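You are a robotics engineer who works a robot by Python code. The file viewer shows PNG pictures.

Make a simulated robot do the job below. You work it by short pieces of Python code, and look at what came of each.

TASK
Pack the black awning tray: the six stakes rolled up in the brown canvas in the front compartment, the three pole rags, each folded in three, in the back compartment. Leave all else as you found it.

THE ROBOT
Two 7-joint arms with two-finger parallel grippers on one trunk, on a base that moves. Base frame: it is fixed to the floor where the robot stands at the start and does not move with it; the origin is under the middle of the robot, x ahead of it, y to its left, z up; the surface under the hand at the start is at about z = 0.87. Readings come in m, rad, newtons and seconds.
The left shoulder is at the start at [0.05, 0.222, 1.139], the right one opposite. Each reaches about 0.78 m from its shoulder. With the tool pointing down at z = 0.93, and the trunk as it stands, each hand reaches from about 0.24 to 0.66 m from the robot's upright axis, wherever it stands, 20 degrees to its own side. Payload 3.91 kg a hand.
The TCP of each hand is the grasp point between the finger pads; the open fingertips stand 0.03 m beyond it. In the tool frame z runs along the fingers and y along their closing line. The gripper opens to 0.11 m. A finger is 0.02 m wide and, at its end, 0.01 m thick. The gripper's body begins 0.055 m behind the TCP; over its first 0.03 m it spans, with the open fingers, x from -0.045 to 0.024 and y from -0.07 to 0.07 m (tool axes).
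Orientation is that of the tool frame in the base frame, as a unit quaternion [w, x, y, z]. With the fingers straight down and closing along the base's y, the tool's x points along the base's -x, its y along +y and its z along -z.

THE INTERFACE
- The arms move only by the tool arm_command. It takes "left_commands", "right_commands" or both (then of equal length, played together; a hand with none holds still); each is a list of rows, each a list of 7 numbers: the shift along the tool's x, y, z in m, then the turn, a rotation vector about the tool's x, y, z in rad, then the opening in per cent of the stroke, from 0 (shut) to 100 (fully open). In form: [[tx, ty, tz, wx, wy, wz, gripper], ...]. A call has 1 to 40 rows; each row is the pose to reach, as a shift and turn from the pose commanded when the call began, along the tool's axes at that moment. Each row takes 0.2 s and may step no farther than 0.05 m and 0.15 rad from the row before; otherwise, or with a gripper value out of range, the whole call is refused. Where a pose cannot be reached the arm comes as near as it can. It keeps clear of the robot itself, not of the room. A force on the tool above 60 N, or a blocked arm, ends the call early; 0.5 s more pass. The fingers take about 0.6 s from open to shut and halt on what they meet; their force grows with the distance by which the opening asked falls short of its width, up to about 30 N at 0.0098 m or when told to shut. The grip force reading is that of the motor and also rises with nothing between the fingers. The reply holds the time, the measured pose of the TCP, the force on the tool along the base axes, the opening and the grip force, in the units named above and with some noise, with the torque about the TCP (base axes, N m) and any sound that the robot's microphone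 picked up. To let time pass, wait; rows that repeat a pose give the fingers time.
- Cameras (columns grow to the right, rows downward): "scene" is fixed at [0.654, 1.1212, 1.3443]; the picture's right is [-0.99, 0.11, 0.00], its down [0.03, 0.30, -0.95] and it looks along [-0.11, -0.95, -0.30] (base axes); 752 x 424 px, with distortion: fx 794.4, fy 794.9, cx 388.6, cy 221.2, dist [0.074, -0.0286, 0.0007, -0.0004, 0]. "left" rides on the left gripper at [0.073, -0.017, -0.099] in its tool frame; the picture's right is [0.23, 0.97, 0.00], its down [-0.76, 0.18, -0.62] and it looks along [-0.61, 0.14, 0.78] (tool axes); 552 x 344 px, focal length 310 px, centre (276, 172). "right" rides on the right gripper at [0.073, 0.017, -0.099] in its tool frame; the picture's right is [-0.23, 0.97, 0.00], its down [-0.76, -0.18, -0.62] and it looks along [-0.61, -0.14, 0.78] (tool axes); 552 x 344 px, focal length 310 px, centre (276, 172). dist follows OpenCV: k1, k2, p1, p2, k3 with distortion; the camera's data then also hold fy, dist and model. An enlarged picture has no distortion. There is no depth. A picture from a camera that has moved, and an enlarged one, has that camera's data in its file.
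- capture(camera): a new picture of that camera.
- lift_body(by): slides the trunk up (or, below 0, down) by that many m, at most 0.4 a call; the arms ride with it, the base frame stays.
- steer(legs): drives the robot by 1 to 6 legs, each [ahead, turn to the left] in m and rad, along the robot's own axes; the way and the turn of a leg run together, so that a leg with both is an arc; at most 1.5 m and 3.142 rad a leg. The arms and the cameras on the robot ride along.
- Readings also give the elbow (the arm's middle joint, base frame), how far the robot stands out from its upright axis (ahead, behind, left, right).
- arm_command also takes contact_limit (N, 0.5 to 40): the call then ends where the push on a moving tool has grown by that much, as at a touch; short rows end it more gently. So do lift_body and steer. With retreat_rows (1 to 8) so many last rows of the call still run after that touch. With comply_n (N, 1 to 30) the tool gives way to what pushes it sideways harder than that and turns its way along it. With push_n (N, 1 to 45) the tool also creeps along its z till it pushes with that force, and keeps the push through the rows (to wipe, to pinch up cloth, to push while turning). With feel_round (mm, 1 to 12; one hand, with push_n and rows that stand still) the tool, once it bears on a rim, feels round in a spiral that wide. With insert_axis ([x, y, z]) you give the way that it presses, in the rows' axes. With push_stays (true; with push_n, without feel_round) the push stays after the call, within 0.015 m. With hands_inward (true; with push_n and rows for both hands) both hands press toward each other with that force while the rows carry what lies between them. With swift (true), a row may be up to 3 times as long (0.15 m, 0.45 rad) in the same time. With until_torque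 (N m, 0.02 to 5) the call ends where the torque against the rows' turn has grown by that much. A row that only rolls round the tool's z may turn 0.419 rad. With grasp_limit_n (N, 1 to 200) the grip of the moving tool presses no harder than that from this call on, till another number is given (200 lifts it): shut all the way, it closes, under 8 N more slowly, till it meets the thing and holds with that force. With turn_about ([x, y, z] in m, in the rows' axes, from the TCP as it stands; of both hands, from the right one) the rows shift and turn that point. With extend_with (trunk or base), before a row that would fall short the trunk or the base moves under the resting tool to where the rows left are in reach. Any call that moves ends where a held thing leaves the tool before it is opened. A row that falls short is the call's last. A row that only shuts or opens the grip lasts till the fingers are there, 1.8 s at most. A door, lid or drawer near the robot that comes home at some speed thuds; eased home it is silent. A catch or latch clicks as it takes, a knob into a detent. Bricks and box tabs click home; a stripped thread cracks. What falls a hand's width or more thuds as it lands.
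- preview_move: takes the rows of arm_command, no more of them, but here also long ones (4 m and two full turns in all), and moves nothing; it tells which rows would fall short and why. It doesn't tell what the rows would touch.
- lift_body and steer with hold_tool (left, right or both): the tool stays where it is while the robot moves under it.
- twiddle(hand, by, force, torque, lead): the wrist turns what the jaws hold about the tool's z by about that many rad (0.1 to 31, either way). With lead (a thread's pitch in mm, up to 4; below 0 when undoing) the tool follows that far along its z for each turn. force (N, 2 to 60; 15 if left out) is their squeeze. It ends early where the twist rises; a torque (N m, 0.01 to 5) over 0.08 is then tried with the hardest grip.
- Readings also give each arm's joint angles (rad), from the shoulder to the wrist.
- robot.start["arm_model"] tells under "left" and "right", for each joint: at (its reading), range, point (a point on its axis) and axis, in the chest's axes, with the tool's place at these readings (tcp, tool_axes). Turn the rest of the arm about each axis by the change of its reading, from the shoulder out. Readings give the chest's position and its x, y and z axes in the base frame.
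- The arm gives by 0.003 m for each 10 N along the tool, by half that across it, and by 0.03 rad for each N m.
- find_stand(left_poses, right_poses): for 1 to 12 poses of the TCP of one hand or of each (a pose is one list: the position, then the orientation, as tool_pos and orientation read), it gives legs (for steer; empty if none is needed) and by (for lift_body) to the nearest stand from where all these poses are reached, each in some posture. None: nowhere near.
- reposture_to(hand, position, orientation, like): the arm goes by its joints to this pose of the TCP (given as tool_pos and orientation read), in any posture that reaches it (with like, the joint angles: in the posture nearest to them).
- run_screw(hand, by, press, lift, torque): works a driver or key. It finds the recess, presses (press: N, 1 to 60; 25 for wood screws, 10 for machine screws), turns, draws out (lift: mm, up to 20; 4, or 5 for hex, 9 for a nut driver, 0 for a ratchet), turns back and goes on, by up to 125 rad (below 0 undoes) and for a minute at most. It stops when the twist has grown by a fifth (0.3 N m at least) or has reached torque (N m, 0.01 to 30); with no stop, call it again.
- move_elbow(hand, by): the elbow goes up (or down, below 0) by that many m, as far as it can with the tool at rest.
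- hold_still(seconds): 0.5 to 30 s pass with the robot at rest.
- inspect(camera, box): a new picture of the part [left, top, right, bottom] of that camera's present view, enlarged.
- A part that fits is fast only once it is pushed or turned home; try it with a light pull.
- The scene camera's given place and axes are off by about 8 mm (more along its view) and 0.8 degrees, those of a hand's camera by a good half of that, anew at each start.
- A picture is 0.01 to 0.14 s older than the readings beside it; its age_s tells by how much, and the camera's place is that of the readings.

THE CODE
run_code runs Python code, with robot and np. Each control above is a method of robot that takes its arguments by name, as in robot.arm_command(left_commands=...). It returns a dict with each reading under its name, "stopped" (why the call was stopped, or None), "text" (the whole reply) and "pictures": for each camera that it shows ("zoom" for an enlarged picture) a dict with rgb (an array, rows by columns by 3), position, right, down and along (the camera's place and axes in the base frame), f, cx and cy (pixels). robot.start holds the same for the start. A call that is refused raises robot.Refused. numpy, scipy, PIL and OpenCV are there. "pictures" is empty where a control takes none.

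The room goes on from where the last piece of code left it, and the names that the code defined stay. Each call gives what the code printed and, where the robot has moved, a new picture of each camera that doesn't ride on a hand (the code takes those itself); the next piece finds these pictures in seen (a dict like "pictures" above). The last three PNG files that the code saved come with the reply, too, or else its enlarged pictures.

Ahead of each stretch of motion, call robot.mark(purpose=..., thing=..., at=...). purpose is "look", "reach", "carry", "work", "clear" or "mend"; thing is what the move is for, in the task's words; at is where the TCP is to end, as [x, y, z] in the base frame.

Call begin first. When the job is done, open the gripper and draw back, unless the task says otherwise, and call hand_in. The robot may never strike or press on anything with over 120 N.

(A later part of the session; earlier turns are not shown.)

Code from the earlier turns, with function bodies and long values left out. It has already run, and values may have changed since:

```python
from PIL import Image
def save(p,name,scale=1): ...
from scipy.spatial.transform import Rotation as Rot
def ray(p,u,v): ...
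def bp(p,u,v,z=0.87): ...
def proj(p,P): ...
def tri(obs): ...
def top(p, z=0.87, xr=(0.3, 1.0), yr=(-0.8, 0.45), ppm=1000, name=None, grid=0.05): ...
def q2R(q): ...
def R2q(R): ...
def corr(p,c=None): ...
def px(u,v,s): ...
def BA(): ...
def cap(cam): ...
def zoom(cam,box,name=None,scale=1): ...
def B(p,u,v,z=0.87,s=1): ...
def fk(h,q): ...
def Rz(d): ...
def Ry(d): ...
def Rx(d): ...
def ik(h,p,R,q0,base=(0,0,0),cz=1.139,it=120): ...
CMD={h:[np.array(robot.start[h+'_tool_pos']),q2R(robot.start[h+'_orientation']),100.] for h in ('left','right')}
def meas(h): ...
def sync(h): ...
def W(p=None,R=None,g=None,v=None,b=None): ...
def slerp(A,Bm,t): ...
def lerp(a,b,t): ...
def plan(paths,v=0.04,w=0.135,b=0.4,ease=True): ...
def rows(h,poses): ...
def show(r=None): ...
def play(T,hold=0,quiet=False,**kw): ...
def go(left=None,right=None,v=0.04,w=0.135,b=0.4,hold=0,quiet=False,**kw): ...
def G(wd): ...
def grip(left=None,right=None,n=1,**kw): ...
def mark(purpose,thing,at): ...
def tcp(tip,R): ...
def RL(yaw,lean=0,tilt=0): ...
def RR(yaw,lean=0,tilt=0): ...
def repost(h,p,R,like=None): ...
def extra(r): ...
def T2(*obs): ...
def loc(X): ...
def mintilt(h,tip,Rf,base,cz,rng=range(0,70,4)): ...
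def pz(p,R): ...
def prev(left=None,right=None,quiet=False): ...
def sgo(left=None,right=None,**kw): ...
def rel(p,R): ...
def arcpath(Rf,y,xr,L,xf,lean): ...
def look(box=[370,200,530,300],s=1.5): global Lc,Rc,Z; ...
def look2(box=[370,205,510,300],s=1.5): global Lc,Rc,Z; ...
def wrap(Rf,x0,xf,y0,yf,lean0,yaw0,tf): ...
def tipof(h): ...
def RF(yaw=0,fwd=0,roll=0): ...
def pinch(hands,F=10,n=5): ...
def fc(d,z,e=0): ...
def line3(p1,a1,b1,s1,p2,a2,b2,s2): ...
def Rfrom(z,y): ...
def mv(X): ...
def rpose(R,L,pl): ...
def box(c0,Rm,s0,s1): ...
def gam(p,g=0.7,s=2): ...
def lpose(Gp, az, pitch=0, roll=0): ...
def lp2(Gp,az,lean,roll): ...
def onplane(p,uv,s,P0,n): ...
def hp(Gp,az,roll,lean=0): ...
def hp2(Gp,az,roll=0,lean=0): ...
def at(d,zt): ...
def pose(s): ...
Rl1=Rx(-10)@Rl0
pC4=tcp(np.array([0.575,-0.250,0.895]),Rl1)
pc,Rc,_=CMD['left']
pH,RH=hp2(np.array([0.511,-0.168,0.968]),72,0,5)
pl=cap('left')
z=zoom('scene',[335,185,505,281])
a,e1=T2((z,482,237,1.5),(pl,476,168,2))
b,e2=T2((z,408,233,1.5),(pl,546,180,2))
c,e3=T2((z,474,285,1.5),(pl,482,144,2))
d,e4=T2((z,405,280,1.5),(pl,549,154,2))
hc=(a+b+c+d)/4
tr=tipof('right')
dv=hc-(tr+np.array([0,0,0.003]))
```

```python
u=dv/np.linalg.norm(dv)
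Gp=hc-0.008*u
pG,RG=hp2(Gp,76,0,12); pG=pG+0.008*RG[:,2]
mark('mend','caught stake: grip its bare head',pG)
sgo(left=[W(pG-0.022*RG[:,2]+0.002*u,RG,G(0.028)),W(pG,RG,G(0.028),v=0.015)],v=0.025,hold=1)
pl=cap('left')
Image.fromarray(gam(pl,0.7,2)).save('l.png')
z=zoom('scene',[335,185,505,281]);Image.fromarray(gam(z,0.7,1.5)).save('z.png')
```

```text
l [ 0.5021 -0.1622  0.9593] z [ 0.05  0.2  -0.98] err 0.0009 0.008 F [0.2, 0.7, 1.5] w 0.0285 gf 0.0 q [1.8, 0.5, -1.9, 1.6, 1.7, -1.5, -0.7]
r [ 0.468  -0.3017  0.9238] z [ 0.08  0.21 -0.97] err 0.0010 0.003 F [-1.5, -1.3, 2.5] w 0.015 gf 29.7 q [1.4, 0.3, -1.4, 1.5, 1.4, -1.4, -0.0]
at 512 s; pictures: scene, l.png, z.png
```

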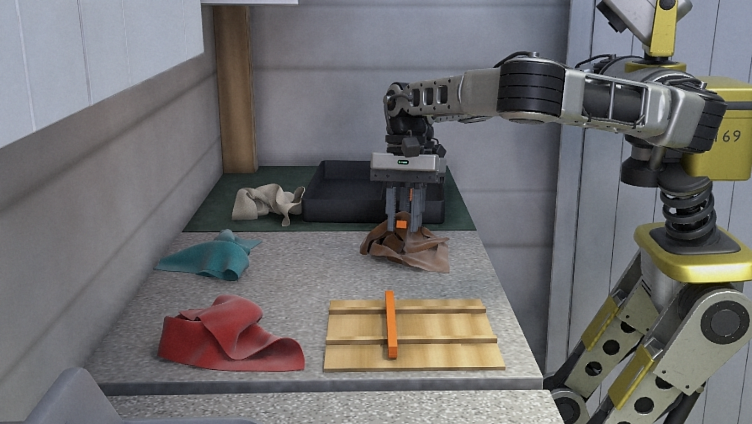

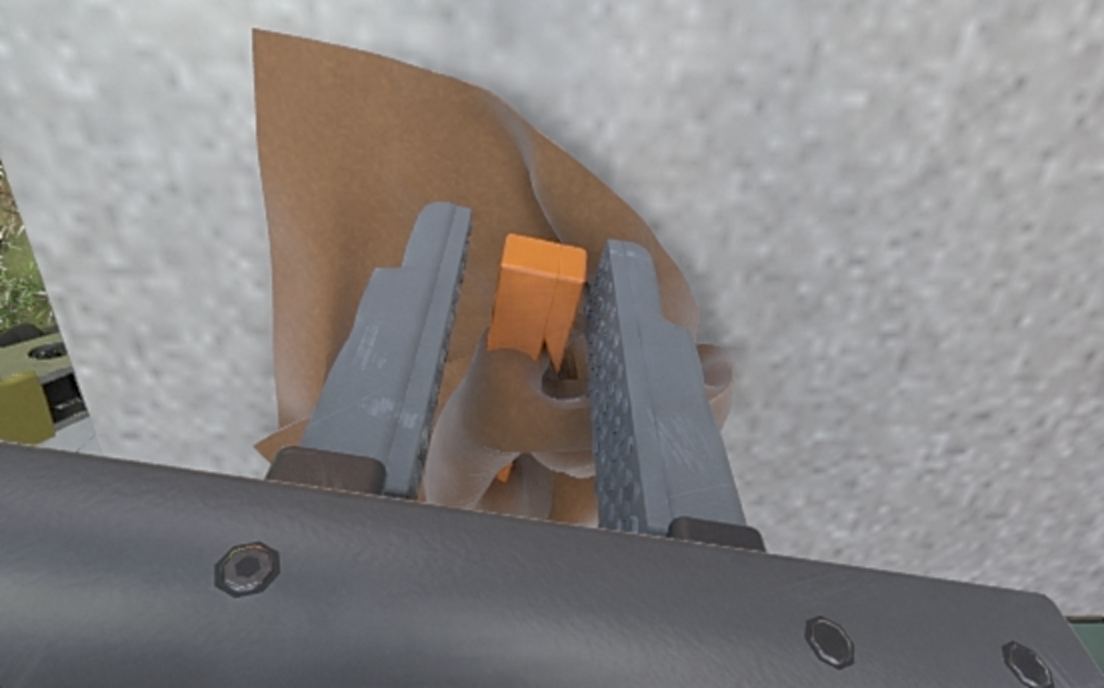

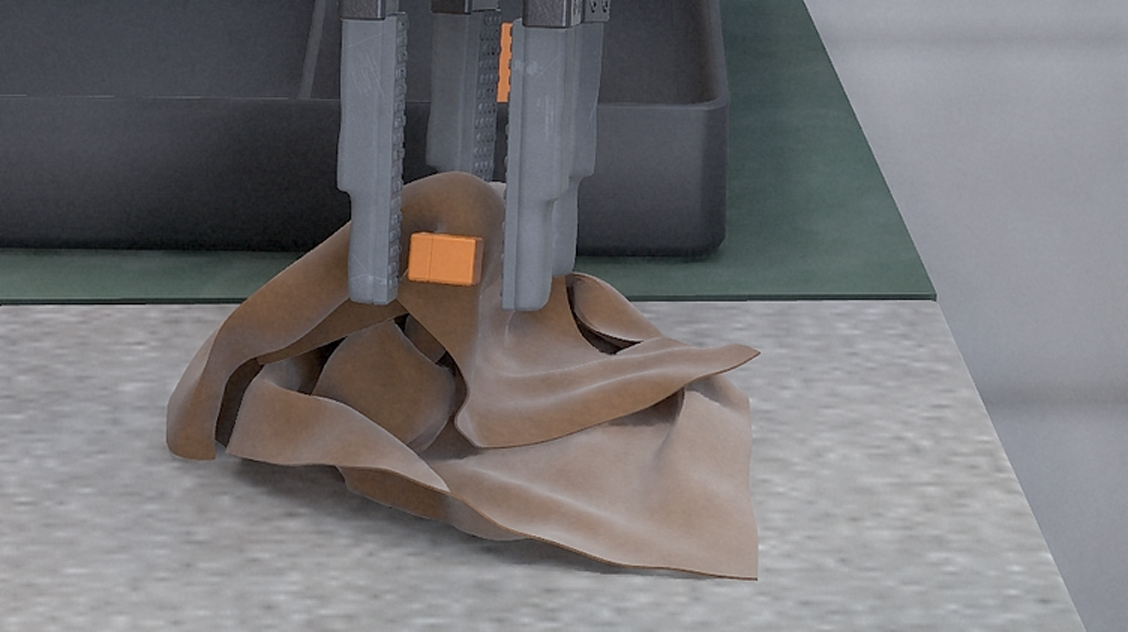

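```python
grip(left=0,n=1,grasp_limit_n=200)
pc,Rc,_=CMD['left']; pr0,Rr0,_=CMD['right']
mark('mend','caught stake: draw it out of the canvas',pc+0.055*u)
go(right=[W(pr0,Rr0,G(0.019))],hold=1,quiet=True)
u2=np.array([u[0],u[1],0.1]); u2/=np.linalg.norm(u2)
Rl5=Rot.from_rotvec(np.cross(u,u2)*0.6).as_matrix()@Rc
sgo(left=[W(pc+0.055*u2,Rl5,0)],right=[W(pr0-np.array([0,0,0.004]),Rr0,G(0.019))],v=0.008,contact_limit=8)
pl=cap('left'); pr=cap('right')
Image.fromarray(gam(pl,0.7,2)).save('l.png')
Image.fromarray(gam(pr,0.7,2)).save('r.png')
z=zoom('scene',[335,185,505,281]);Image.fromarray(gam(z,0.7,1.5)).save('z.png')
```

```text
l [ 0.5027 -0.1624  0.9594] z [ 0.05  0.2  -0.98] err 0.0006 0.008 F [2.2, 0.1, 2.1] w 0.0163 gf 31.1 q [1.8, 0.5, -1.9, 1.6, 1.7, -1.5, -0.7]
r [ 0.4677 -0.3016  0.9238] z [ 0.07  0.21 -0.97] err 0.0010 0.003 F [-2.4, -1.8, 2.4] w 0.0152 gf 30.6 q [1.4, 0.3, -1.4, 1.5, 1.4, -1.4, -0.0]
l [ 0.516  -0.1097  0.9648] z [ 0.02  0.1  -1.  ] err 0.0004 0.003 F [-1.8, 0.2, 0.0] w 0.016 gf 30.1 q [1.8, 0.7, -1.9, 1.6, 1.7, -1.5, -0.8]
r [ 0.4677 -0.3013  0.9196] z [ 0.08  0.21 -0.97] err 0.0011 0.004 F [-0.4, -1.3, 1.8] w 0.0192 gf 0.1 q [1.4, 0.3, -1.4, 1.5, 1.4, -1.4, -0.0]
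at 522 s; pictures: scene, l.png, r.png, z.png
```

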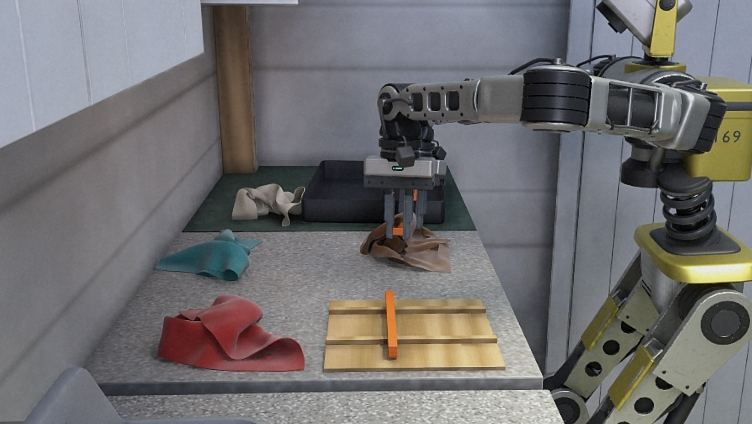

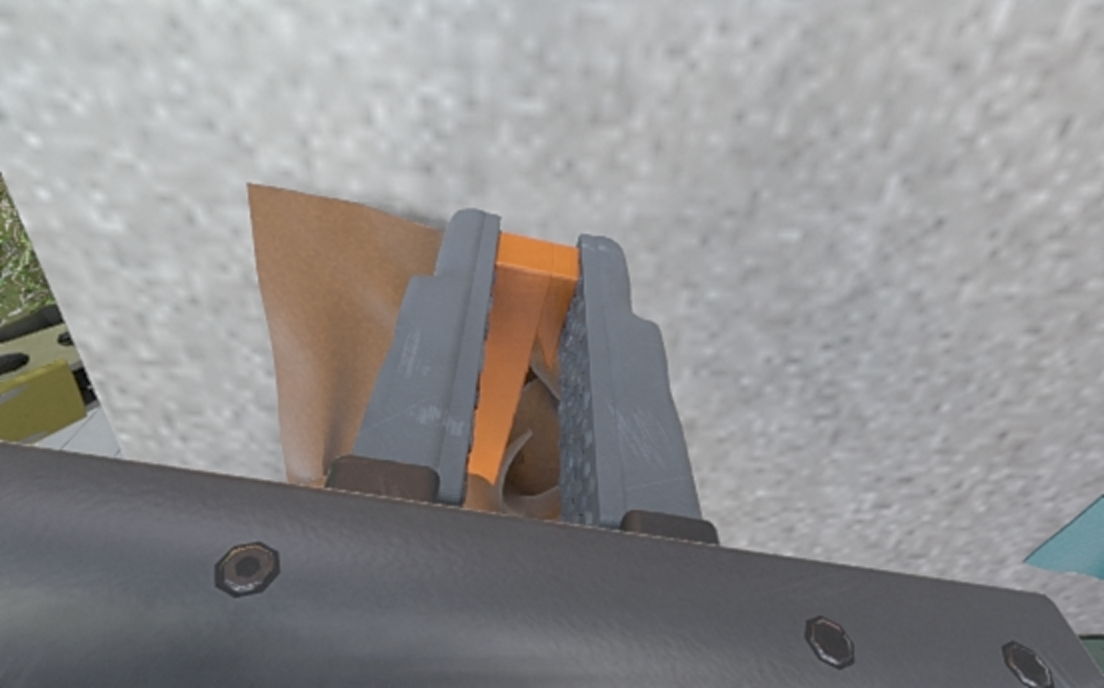

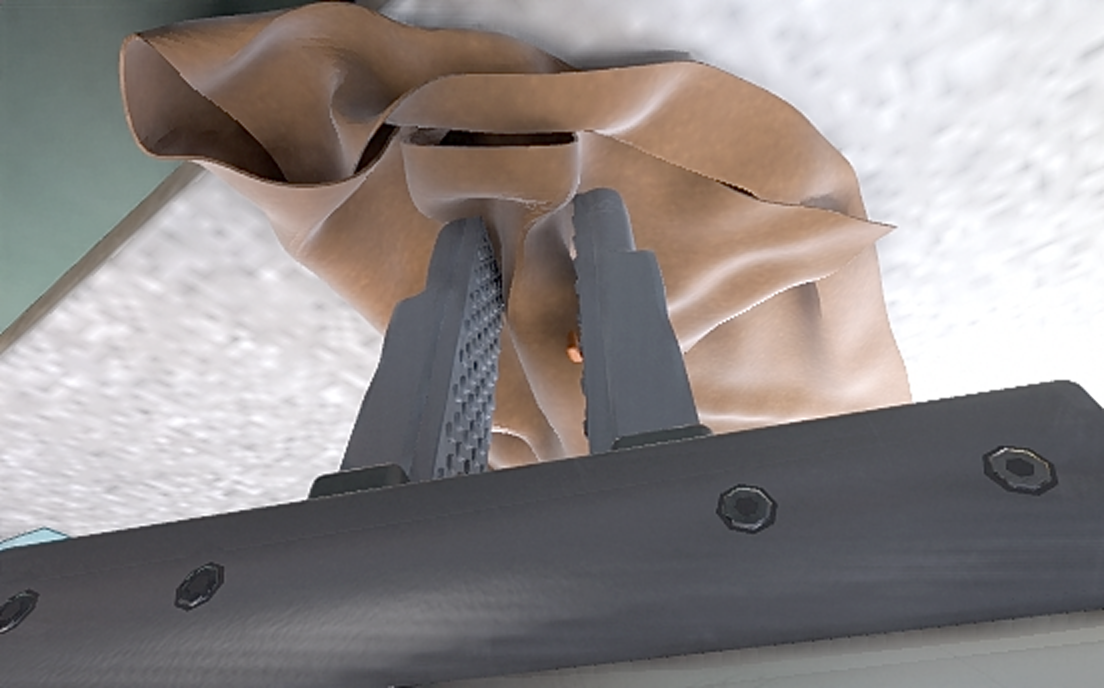

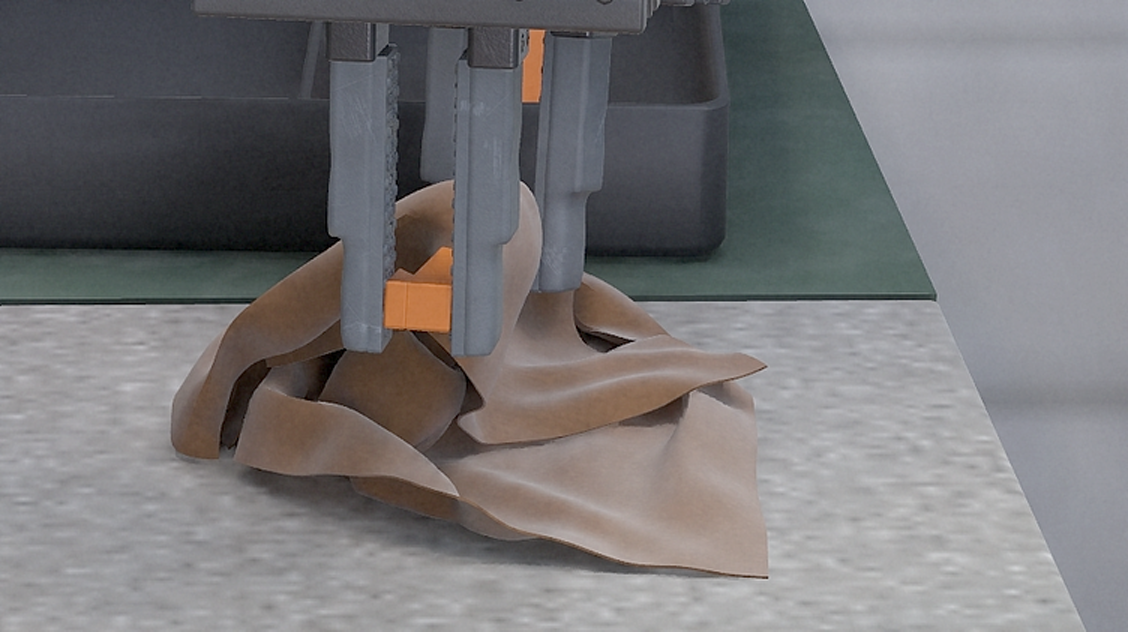

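```python
pc,Rc,_=CMD['left']; pr0,Rr0,_=CMD['right']
u3=np.array([0.22,0.975,0.04]); u3/=np.linalg.norm(u3)
go(left=[W(pc+0.018*u3,Rc,0)],right=[W(pr0-np.array([0,0,0.005]),Rr0,G(0.019))],v=0.012,quiet=True)
grip(right=0,n=1)
mark('mend','caught stake: draw it out of the canvas',pc+0.15*u3)
Rl6=Rot.from_rotvec(np.cross(u,np.array([u[0],u[1],0.0]))*0.25).as_matrix()@Rc
sgo(left=[W(pc+0.15*u3+np.array([0,0,-0.005]),Rl6,0)],v=0.012,contact_limit=8)
pl=cap('left'); pr=cap('right')
Image.fromarray(gam(pl,0.7,2)).save('l.png')
Image.fromarray(gam(pr,0.7,2)).save('r.png')
z=zoom('scene',[315,195,525,313]);Image.fromarray(gam(z,0.7,1.5)).save('z.png')
```

```text
l [ 0.5199 -0.0922  0.9653] z [ 0.02  0.1  -0.99] err 0.0006 0.003 F [-1.8, -1.0, -1.0] w 0.016 gf 30.0 q [1.8, 0.7, -1.9, 1.6, 1.7, -1.5, -0.9]
r [ 0.4675 -0.3013  0.9144] z [ 0.08  0.21 -0.97] err 0.0013 0.004 F [-1.7, -1.0, 2.4] w 0.002 gf 30.7 q [1.4, 0.3, -1.4, 1.5, 1.4, -1.4, -0.0]
l [0.5493 0.0367 0.9655] z [ 0.01  0.03 -1.  ] err 0.0009 0.002 F [-0.5, -0.1, -0.8] w 0.016 gf 30.1 q [1.8, 0.9, -1.9, 1.4, 1.7, -1.5, -1.3]
r [ 0.4675 -0.3013  0.9144] z [ 0.08  0.21 -0.97] err 0.0013 0.004 F [-1.9, -1.5, 2.6] w 0.002 gf 30.2 q [1.4, 0.3, -1.4, 1.5, 1.4, -1.4, -0.0]
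at 529 s; pictures: scene, l.png, r.png, z.png
```

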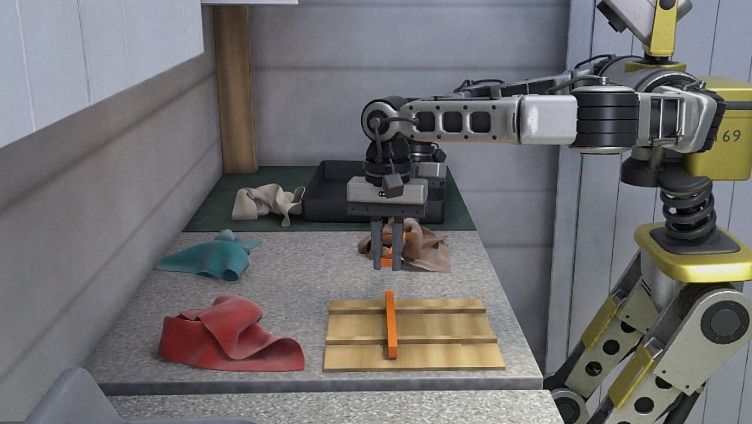

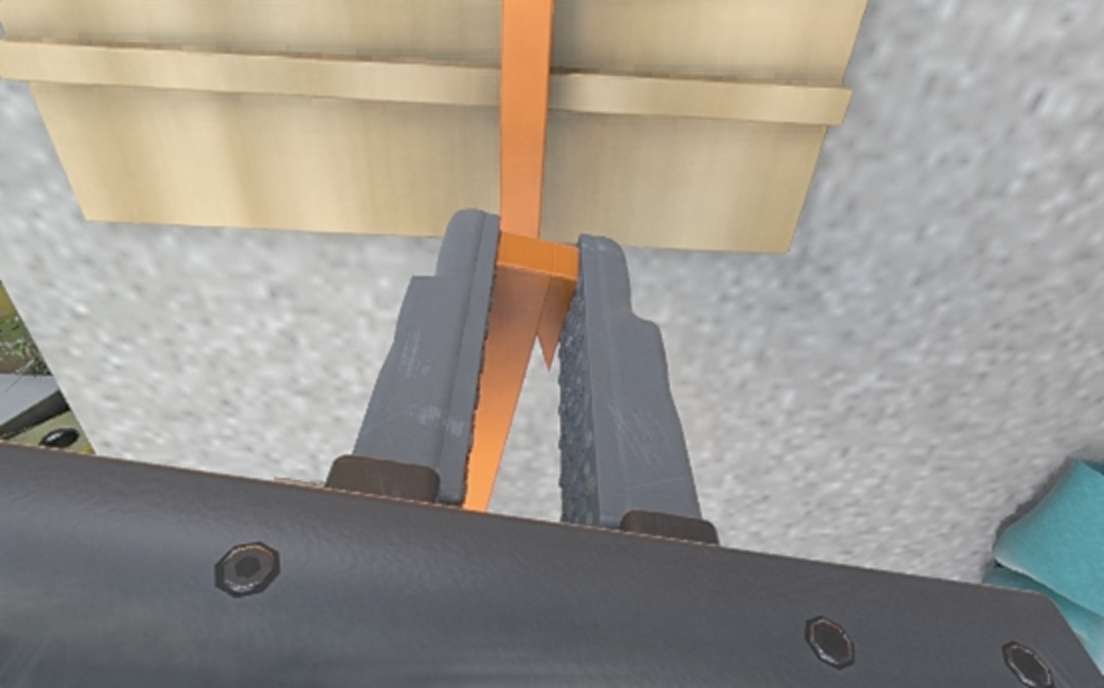

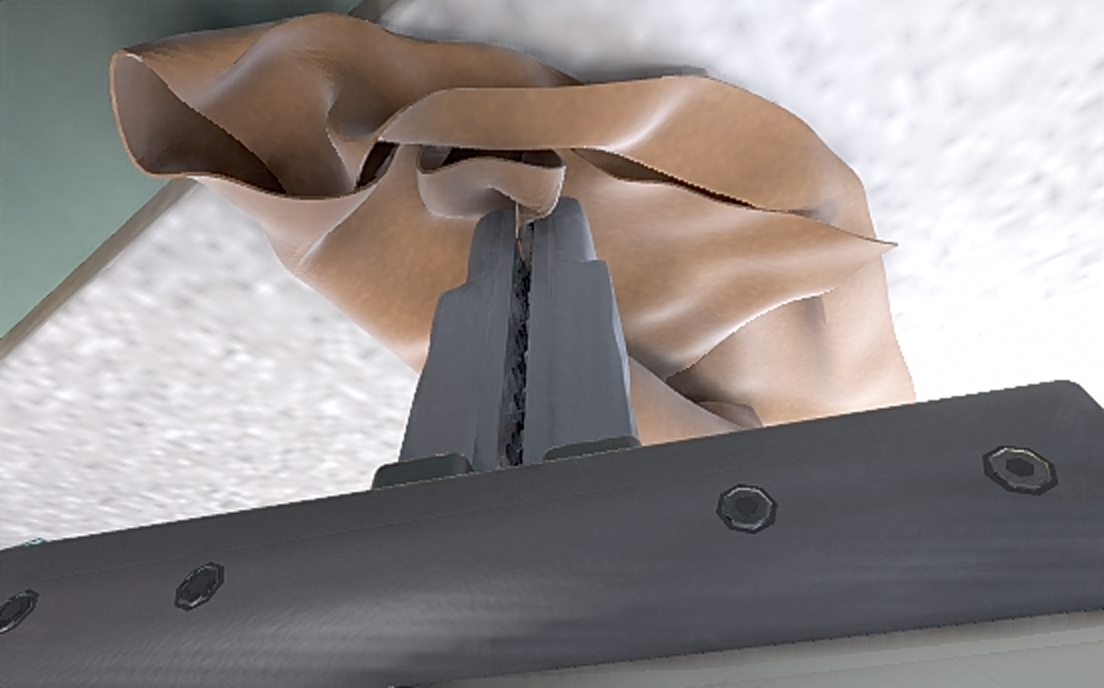

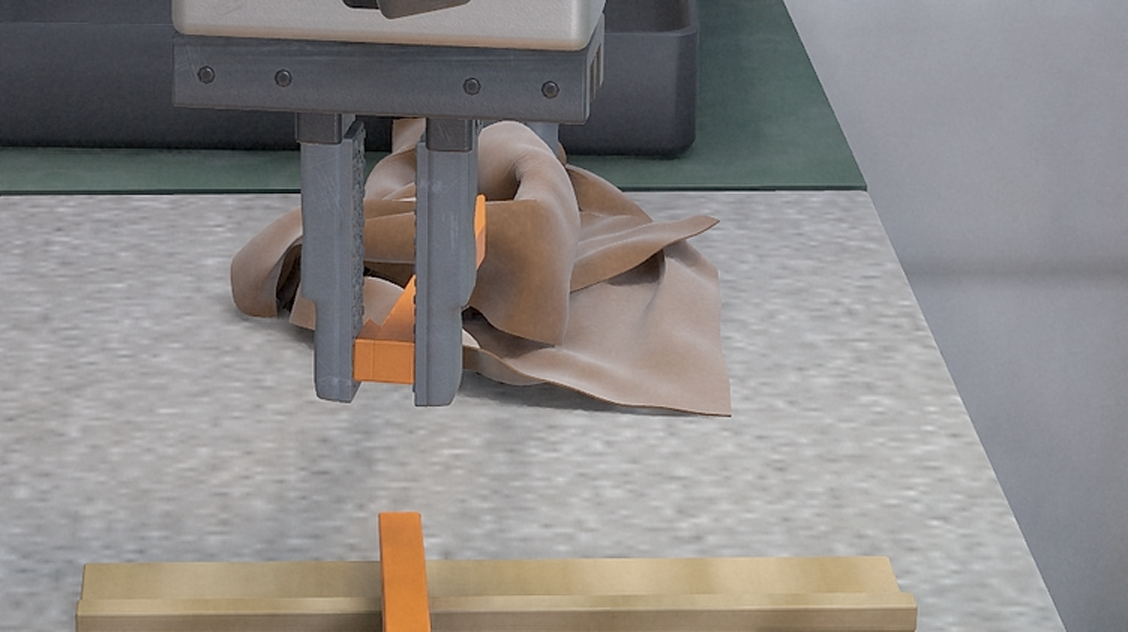

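```python
pts=[B(pl,u_,v_,0.896,2) for u_,v_ in [(502,2),(553,2),(502,228),(540,228)]]
print(pts)
ps=cap('scene'); zz=zoom('scene',[340,280,450,370])
Image.fromarray(gam(zz,0.8,1.5)).save('z.png')
print(CMD['left'][0],CMD['left'][1])
```

```text
[array([0.5414, 0.0836, 0.896 ]), array([0.5531, 0.0835, 0.896 ]), array([0.5379, 0.0268, 0.896 ]), array([0.5488, 0.0266, 0.896 ])]
[0.54871294 0.03632736 0.96610112] [[ 2.41749953e-01  9.70303808e-01  8.21469647e-03]
 [ 9.69796234e-01 -2.41889183e-01  3.13829316e-02]
 [ 3.24380242e-02  3.79759458e-04 -9.99473677e-01]]
at 529 s; pictures: z.png
```

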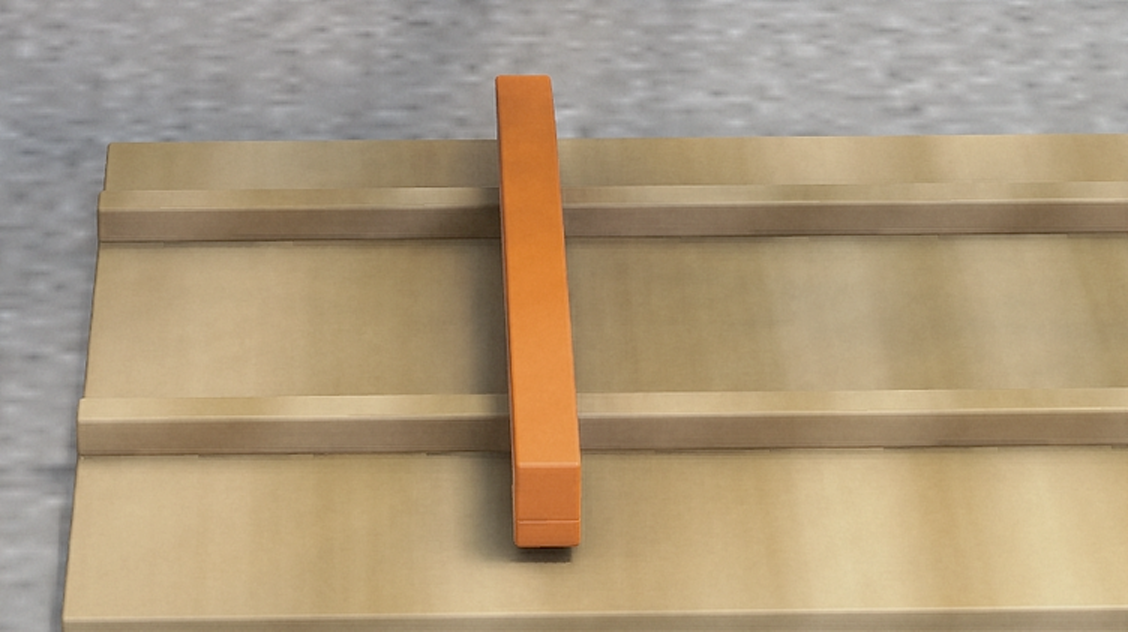

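```python
hA=B(zz,547,465,0.896,1.5); print(hA)
def hB(zax,y=0.203,x=0.5835):
    p,R=hp2(np.array([x,y,zax]),83,0,-4); return p+0.008*R[:,2],R
pa,Ra=hB(0.935,0.16,0.577); pb,_=hB(0.908); pc_,_=hB(0.8912)
mark('carry','freed stake: lay it on the rack for now',pc_)
sgo(left=[W(pa,Ra,0),W(pb,Ra,0),W(pc_,Ra,0,v=0.008)],v=0.035,hold=1)
pl=cap('left')
Image.fromarray(gam(pl,0.7,2)).save('l.png')
zz=zoom('scene',[330,270,460,370]);Image.fromarray(gam(zz,0.8,1.5)).save('z.png')
```

```text
[0.5572 0.2099 0.896 ]
l [0.5845 0.2041 0.9102] z [-0.01 -0.07 -1.  ] err 0.0013 0.007 F [-0.6, 0.3, 2.3] w 0.016 gf 30.0 q [1.6, 0.9, -1.8, 0.5, 1.8, -1.5, -1.9]
r [ 0.4676 -0.3013  0.9144] z [ 0.08  0.21 -0.97] err 0.0013 0.004 F [-0.8, -2.1, 3.1] w 0.002 gf 29.8 q [1.4, 0.3, -1.4, 1.5, 1.4, -1.4, -0.0]
at 531 s; pictures: scene, l.png, z.png
```

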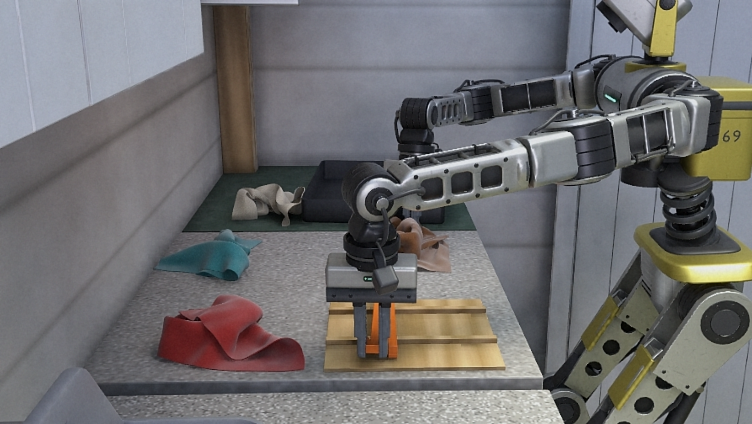

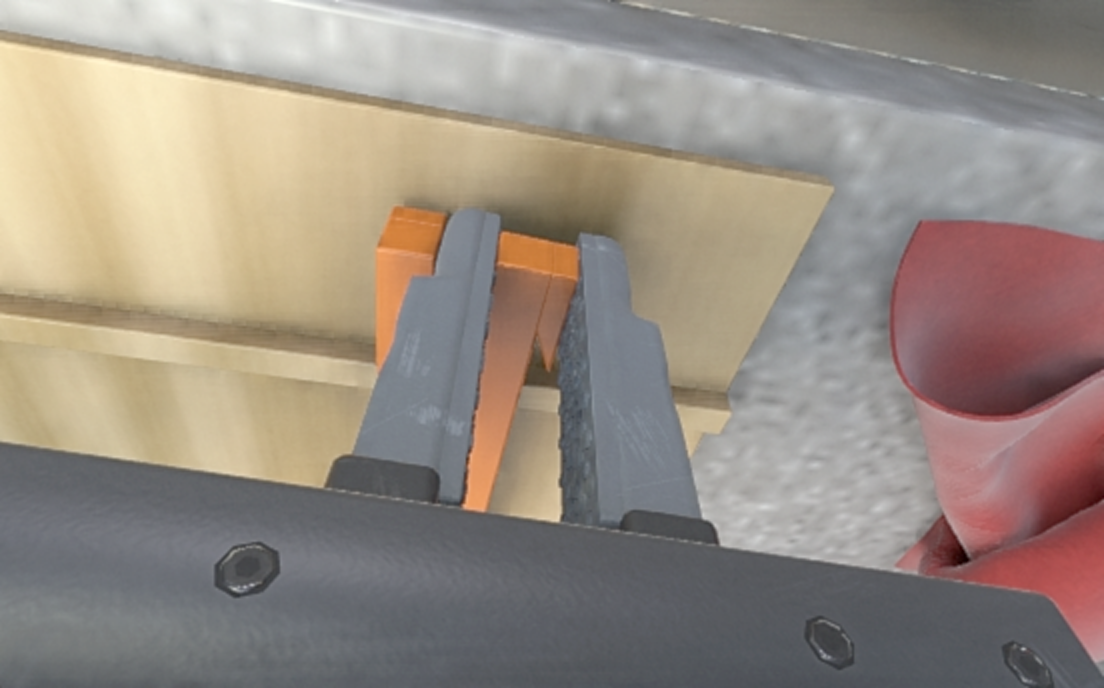

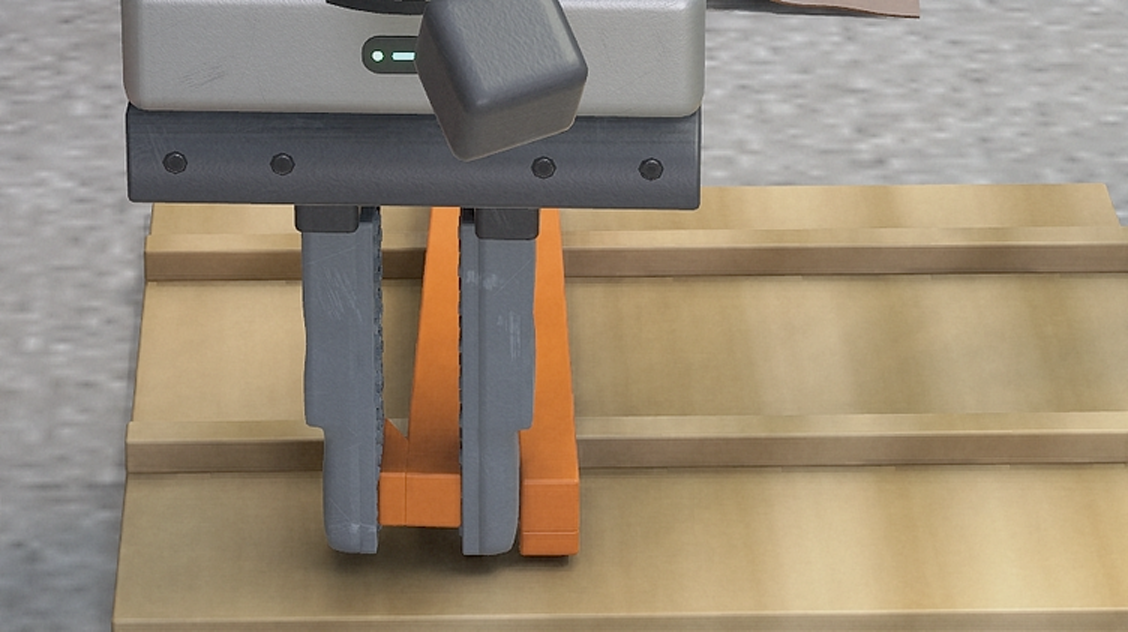

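```python
pc,Rc,_=CMD['left']; pr0,Rr0,_=CMD['right']
pLc,RLc=hp2(np.array([0.575,-0.215,0.935]),45,0,5)
RRf=RR(-40,0,0); pRf=tcp(np.array([0.405,-0.285,0.935]),RRf)
mark('reach','brown canvas: the two corners of one hem',pLc)
sgo(left=[W(pc+np.array([0.002,0,0]),Rc,G(0.021)),W(pc+np.array([0.002,-0.003,0.04]),Rc,G(0.021)),W(np.array([0.58,-0.02,0.975]),slerp(Rc,RLc,0.5),G(0.035)),W(pLc,RLc,G(0.035))],
    right=[W(pr0,Rr0,0),W(pr0,Rr0,G(0.016)),W(pr0+np.array([-0.008,-0.008,0.05]),Rr0,G(0.025)),W(pRf,RRf,G(0.035))],v=0.04)
pl=cap('left'); pr=cap('right')
Image.fromarray(gam(pl,0.7,2)).save('l.png')
Image.fromarray(gam(pr,0.7,2)).save('r.png')
z=zoom('scene',[335,195,505,291]);Image.fromarray(gam(z,0.7,1.5)).save('z.png')
```

```text
l [ 0.5732 -0.2167  0.9628] z [ 0.06  0.06 -1.  ] err 0.0001 0.004 F [-0.5, 3.5, 0.9] w 0.0333 gf 0.2 q [1.7, 0.3, -1.8, 1.1, 1.7, -1.5, -1.4]
r [ 0.405  -0.2851  0.9639] z [ 0.  0. -1.] err 0.0011 0.004 F [1.5, -1.2, 1.2] w 0.0345 gf 0.0 q [1.5, 0.2, -1.4, 1.6, 1.5, -1.7, 0.4]
at 534 s; pictures: scene, l.png, r.png, z.png
```

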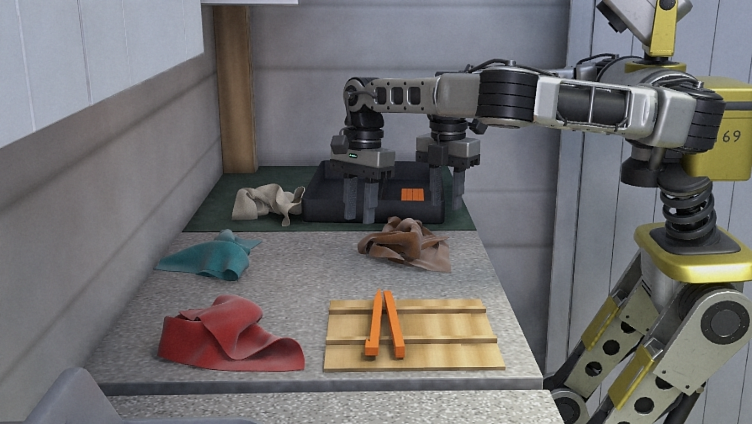

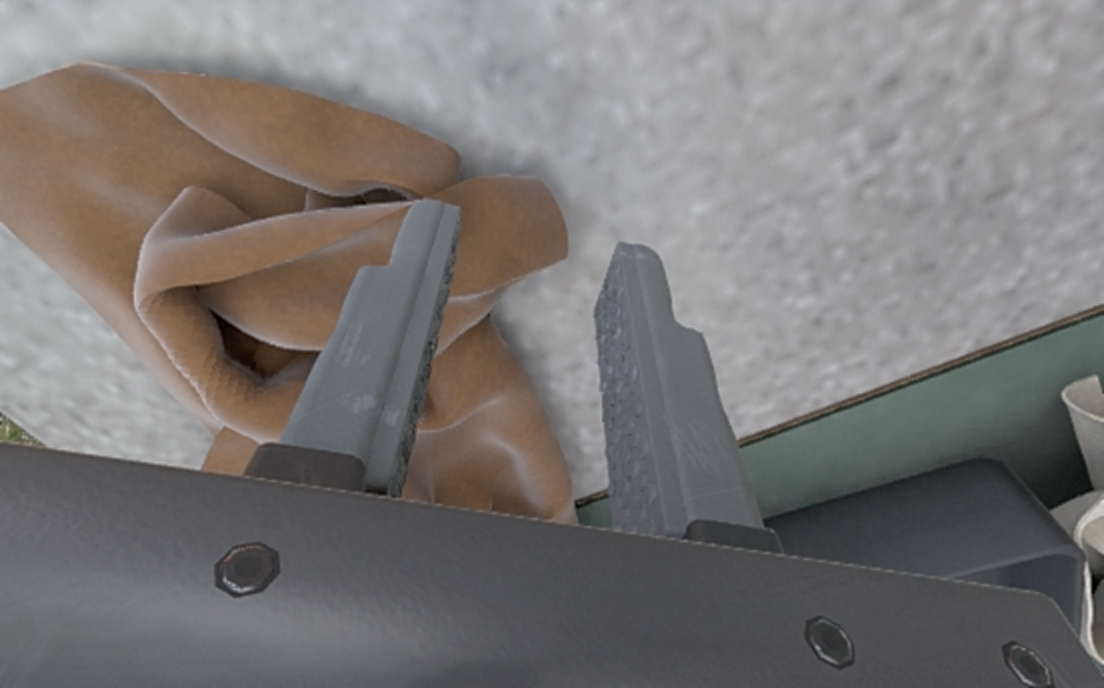

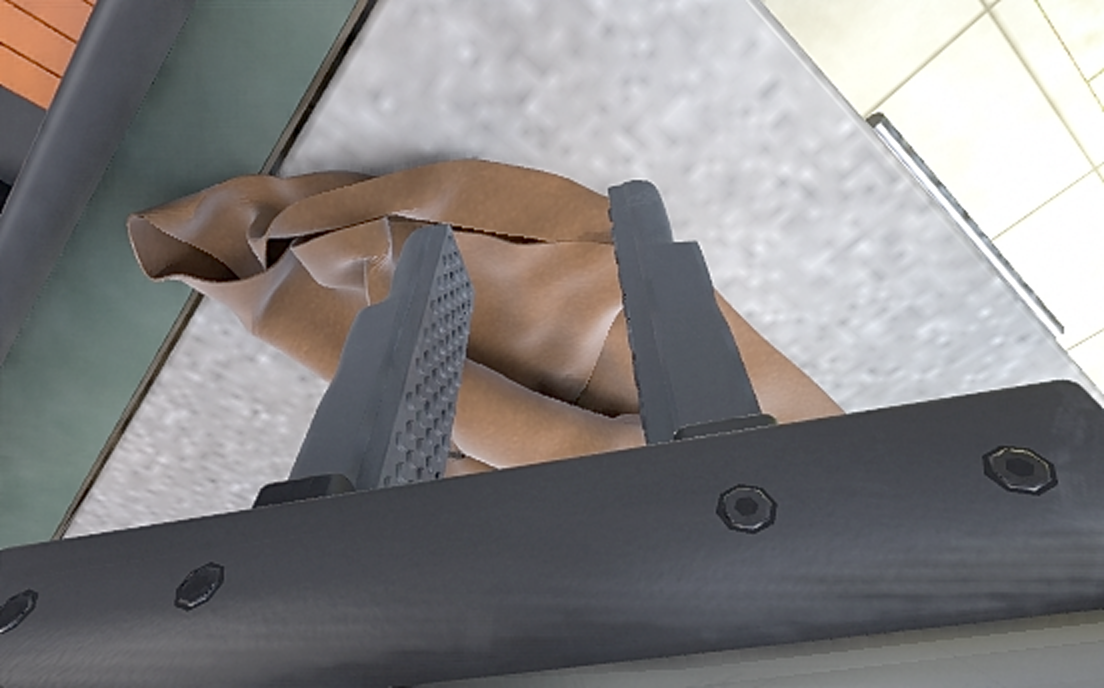

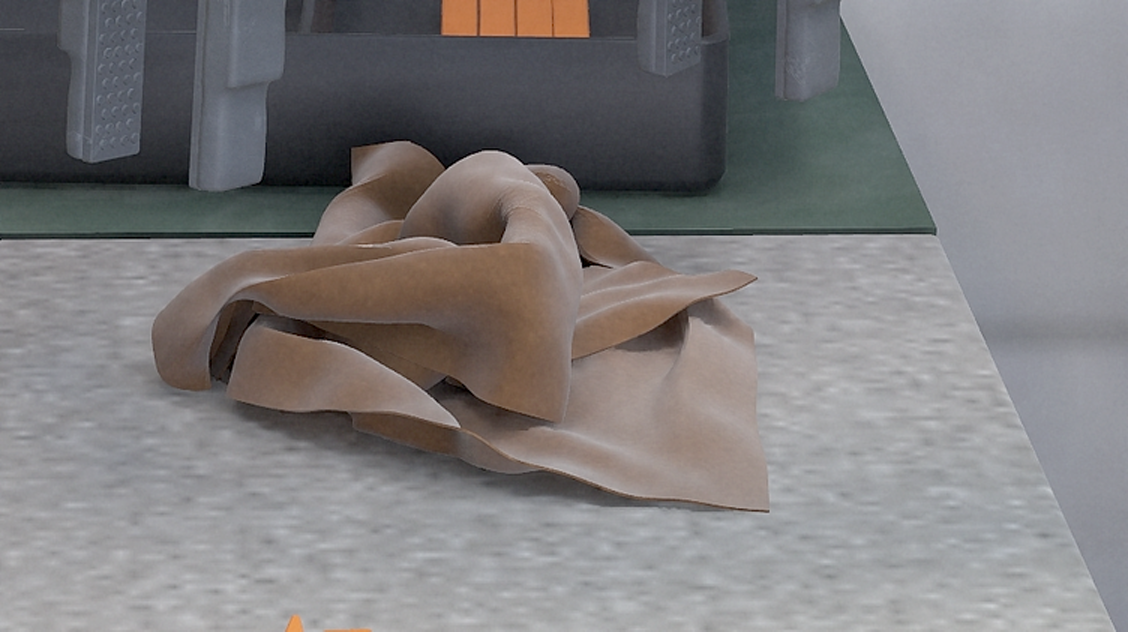

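```python
for uv in [(545,182),(567,255),(465,180),(455,297),(460,160)]: print(uv,B(pl,*uv,0.880,2),B(pl,*uv,0.89,2))
for uv in [(153,340),(205,388),(232,398),(757,280),(740,271),(690,305)]: print(uv,B(z,*uv,0.872,1.5),B(z,*uv,0.885,1.5))
for uv in [(610,243),(545,240),(620,308),(578,398)]: print(uv,B(pr,*uv,0.885,2))
zl=zoom('left',[190,70,320,170]); Image.fromarray(gam(zl,0.7,2)).save('l.png')
z2=zoom('scene',[410,222,470,256]);Image.fromarray(gam(z2,0.7,1.5)).save('z2.png')
z3=zoom('scene',[350,225,400,262]);Image.fromarray(gam(z3,0.6,1.5)).save('z3.png')
```

```text
(545, 182) [ 0.5761 -0.2161  0.88  ] [ 0.5778 -0.2131  0.89  ]
(567, 255) [ 0.5695 -0.2398  0.88  ] [ 0.5716 -0.2355  0.89  ]
(465, 180) [ 0.5565 -0.2032  0.88  ] [ 0.5593 -0.201   0.89  ]
(455, 297) [ 0.5307 -0.2332  0.88  ] [ 0.5349 -0.2293  0.89  ]
(460, 160) [ 0.5587 -0.1977  0.88  ] [ 0.5614 -0.1957  0.89  ]
(153, 340) [ 0.5741 -0.2458  0.872 ] [ 0.5762 -0.2082  0.885 ]
(205, 388) [ 0.5626 -0.2052  0.872 ] [ 0.5651 -0.1688  0.885 ]
(232, 398) [ 0.5559 -0.1966  0.872 ] [ 0.5586 -0.1605  0.885 ]
(757, 280) [ 0.3991 -0.2829  0.872 ] [ 0.4061 -0.2443  0.885 ]
(740, 271) [ 0.4026 -0.2914  0.872 ] [ 0.4095 -0.2526  0.885 ]
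(690, 305) [ 0.4217 -0.2625  0.872 ] [ 0.4281 -0.2245  0.885 ]
(610, 243) [ 0.4144 -0.2521  0.885 ]
(545, 240) [ 0.4258 -0.2691  0.885 ]
(620, 308) [ 0.4316 -0.2332  0.885 ]
(578, 398) [ 0.4733 -0.2187  0.885 ]
at 534 s; pictures: l.png, z2.png, z3.png
```

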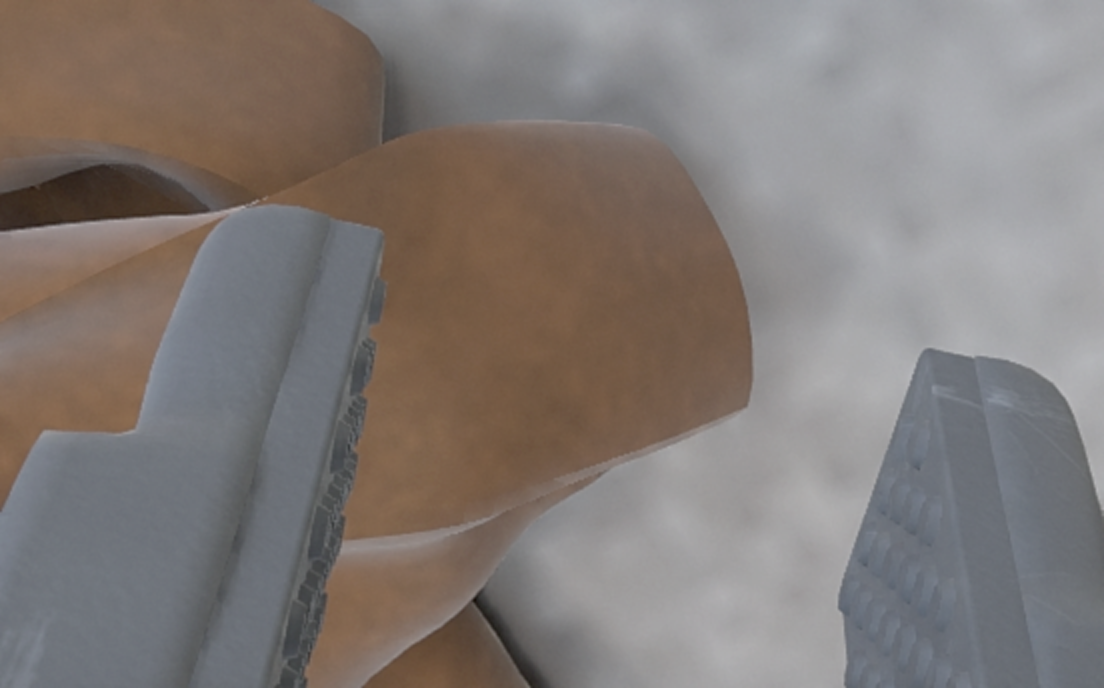

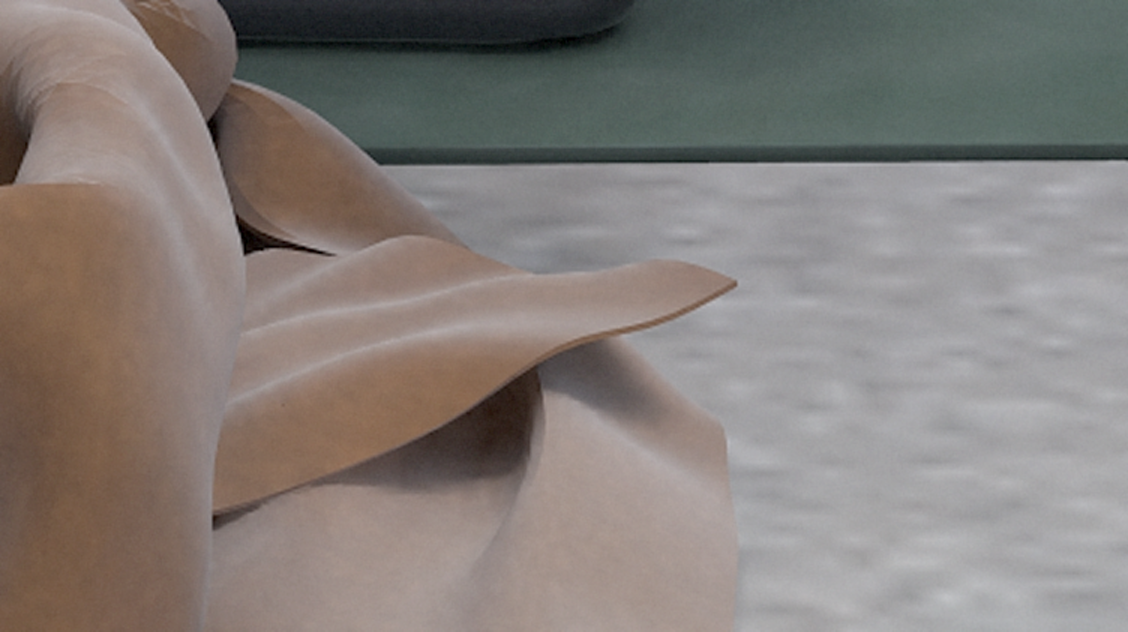

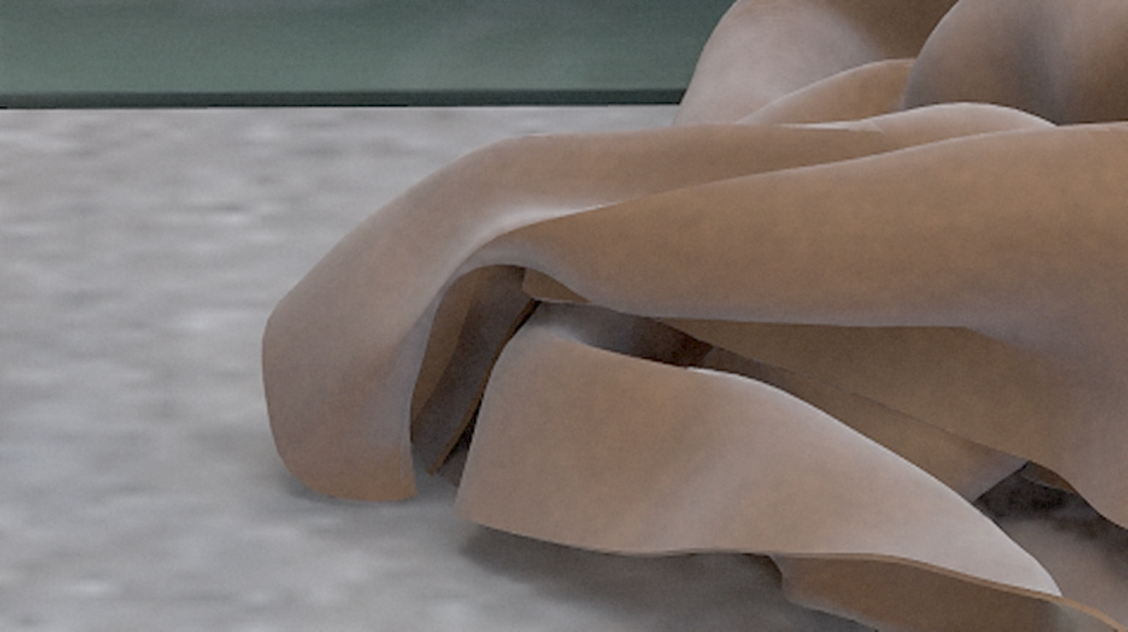

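```python
pLp,RLp=hp2(np.array([0.569,-0.222,0.8745]),-15,0,4)
RRf=RR(-100,0,0); gR=np.array([0.4135,-0.2468,0.8775])
mark('reach','brown canvas: the two corners of one hem',pLp)
sgo(left=[W(pLp+np.array([0,0,0.04]),RLp,G(0.046)),W(pLp,RLp,G(0.046),v=0.02,b=0.25)],
    right=[W(tcp(gR+np.array([0,0,0.03]),RRf),RRf,G(0.04)),W(tcp(gR,RRf),RRf,G(0.04))],v=0.03,hold=1)
pl=cap('left'); pr=cap('right')
Image.fromarray(gam(pl,0.7,2)).save('l.png')
Image.fromarray(gam(pr,0.7,2)).save('r.png')
z=zoom('scene',[335,195,505,291]);Image.fromarray(gam(z,0.7,1.5)).save('z.png')
```

```text
l [ 0.5663 -0.2216  0.9019] z [ 0.07 -0.02 -1.  ] err 0.0010 0.003 F [-2.4, 1.1, 1.2] w 0.0462 gf 0.0 q [1.6, 0.3, -1.8, 1.2, 1.6, -1.3, -2.5]
r [ 0.4136 -0.2469  0.9061] z [ 0.   -0.01 -1.  ] err 0.0014 0.007 F [-1.8, -0.5, 0.7] w 0.0375 gf 0.2 q [1.4, 0.1, -1.5, 1.5, 1.4, -1.6, 1.5]
at 537 s; pictures: scene, l.png, r.png, z.png
```

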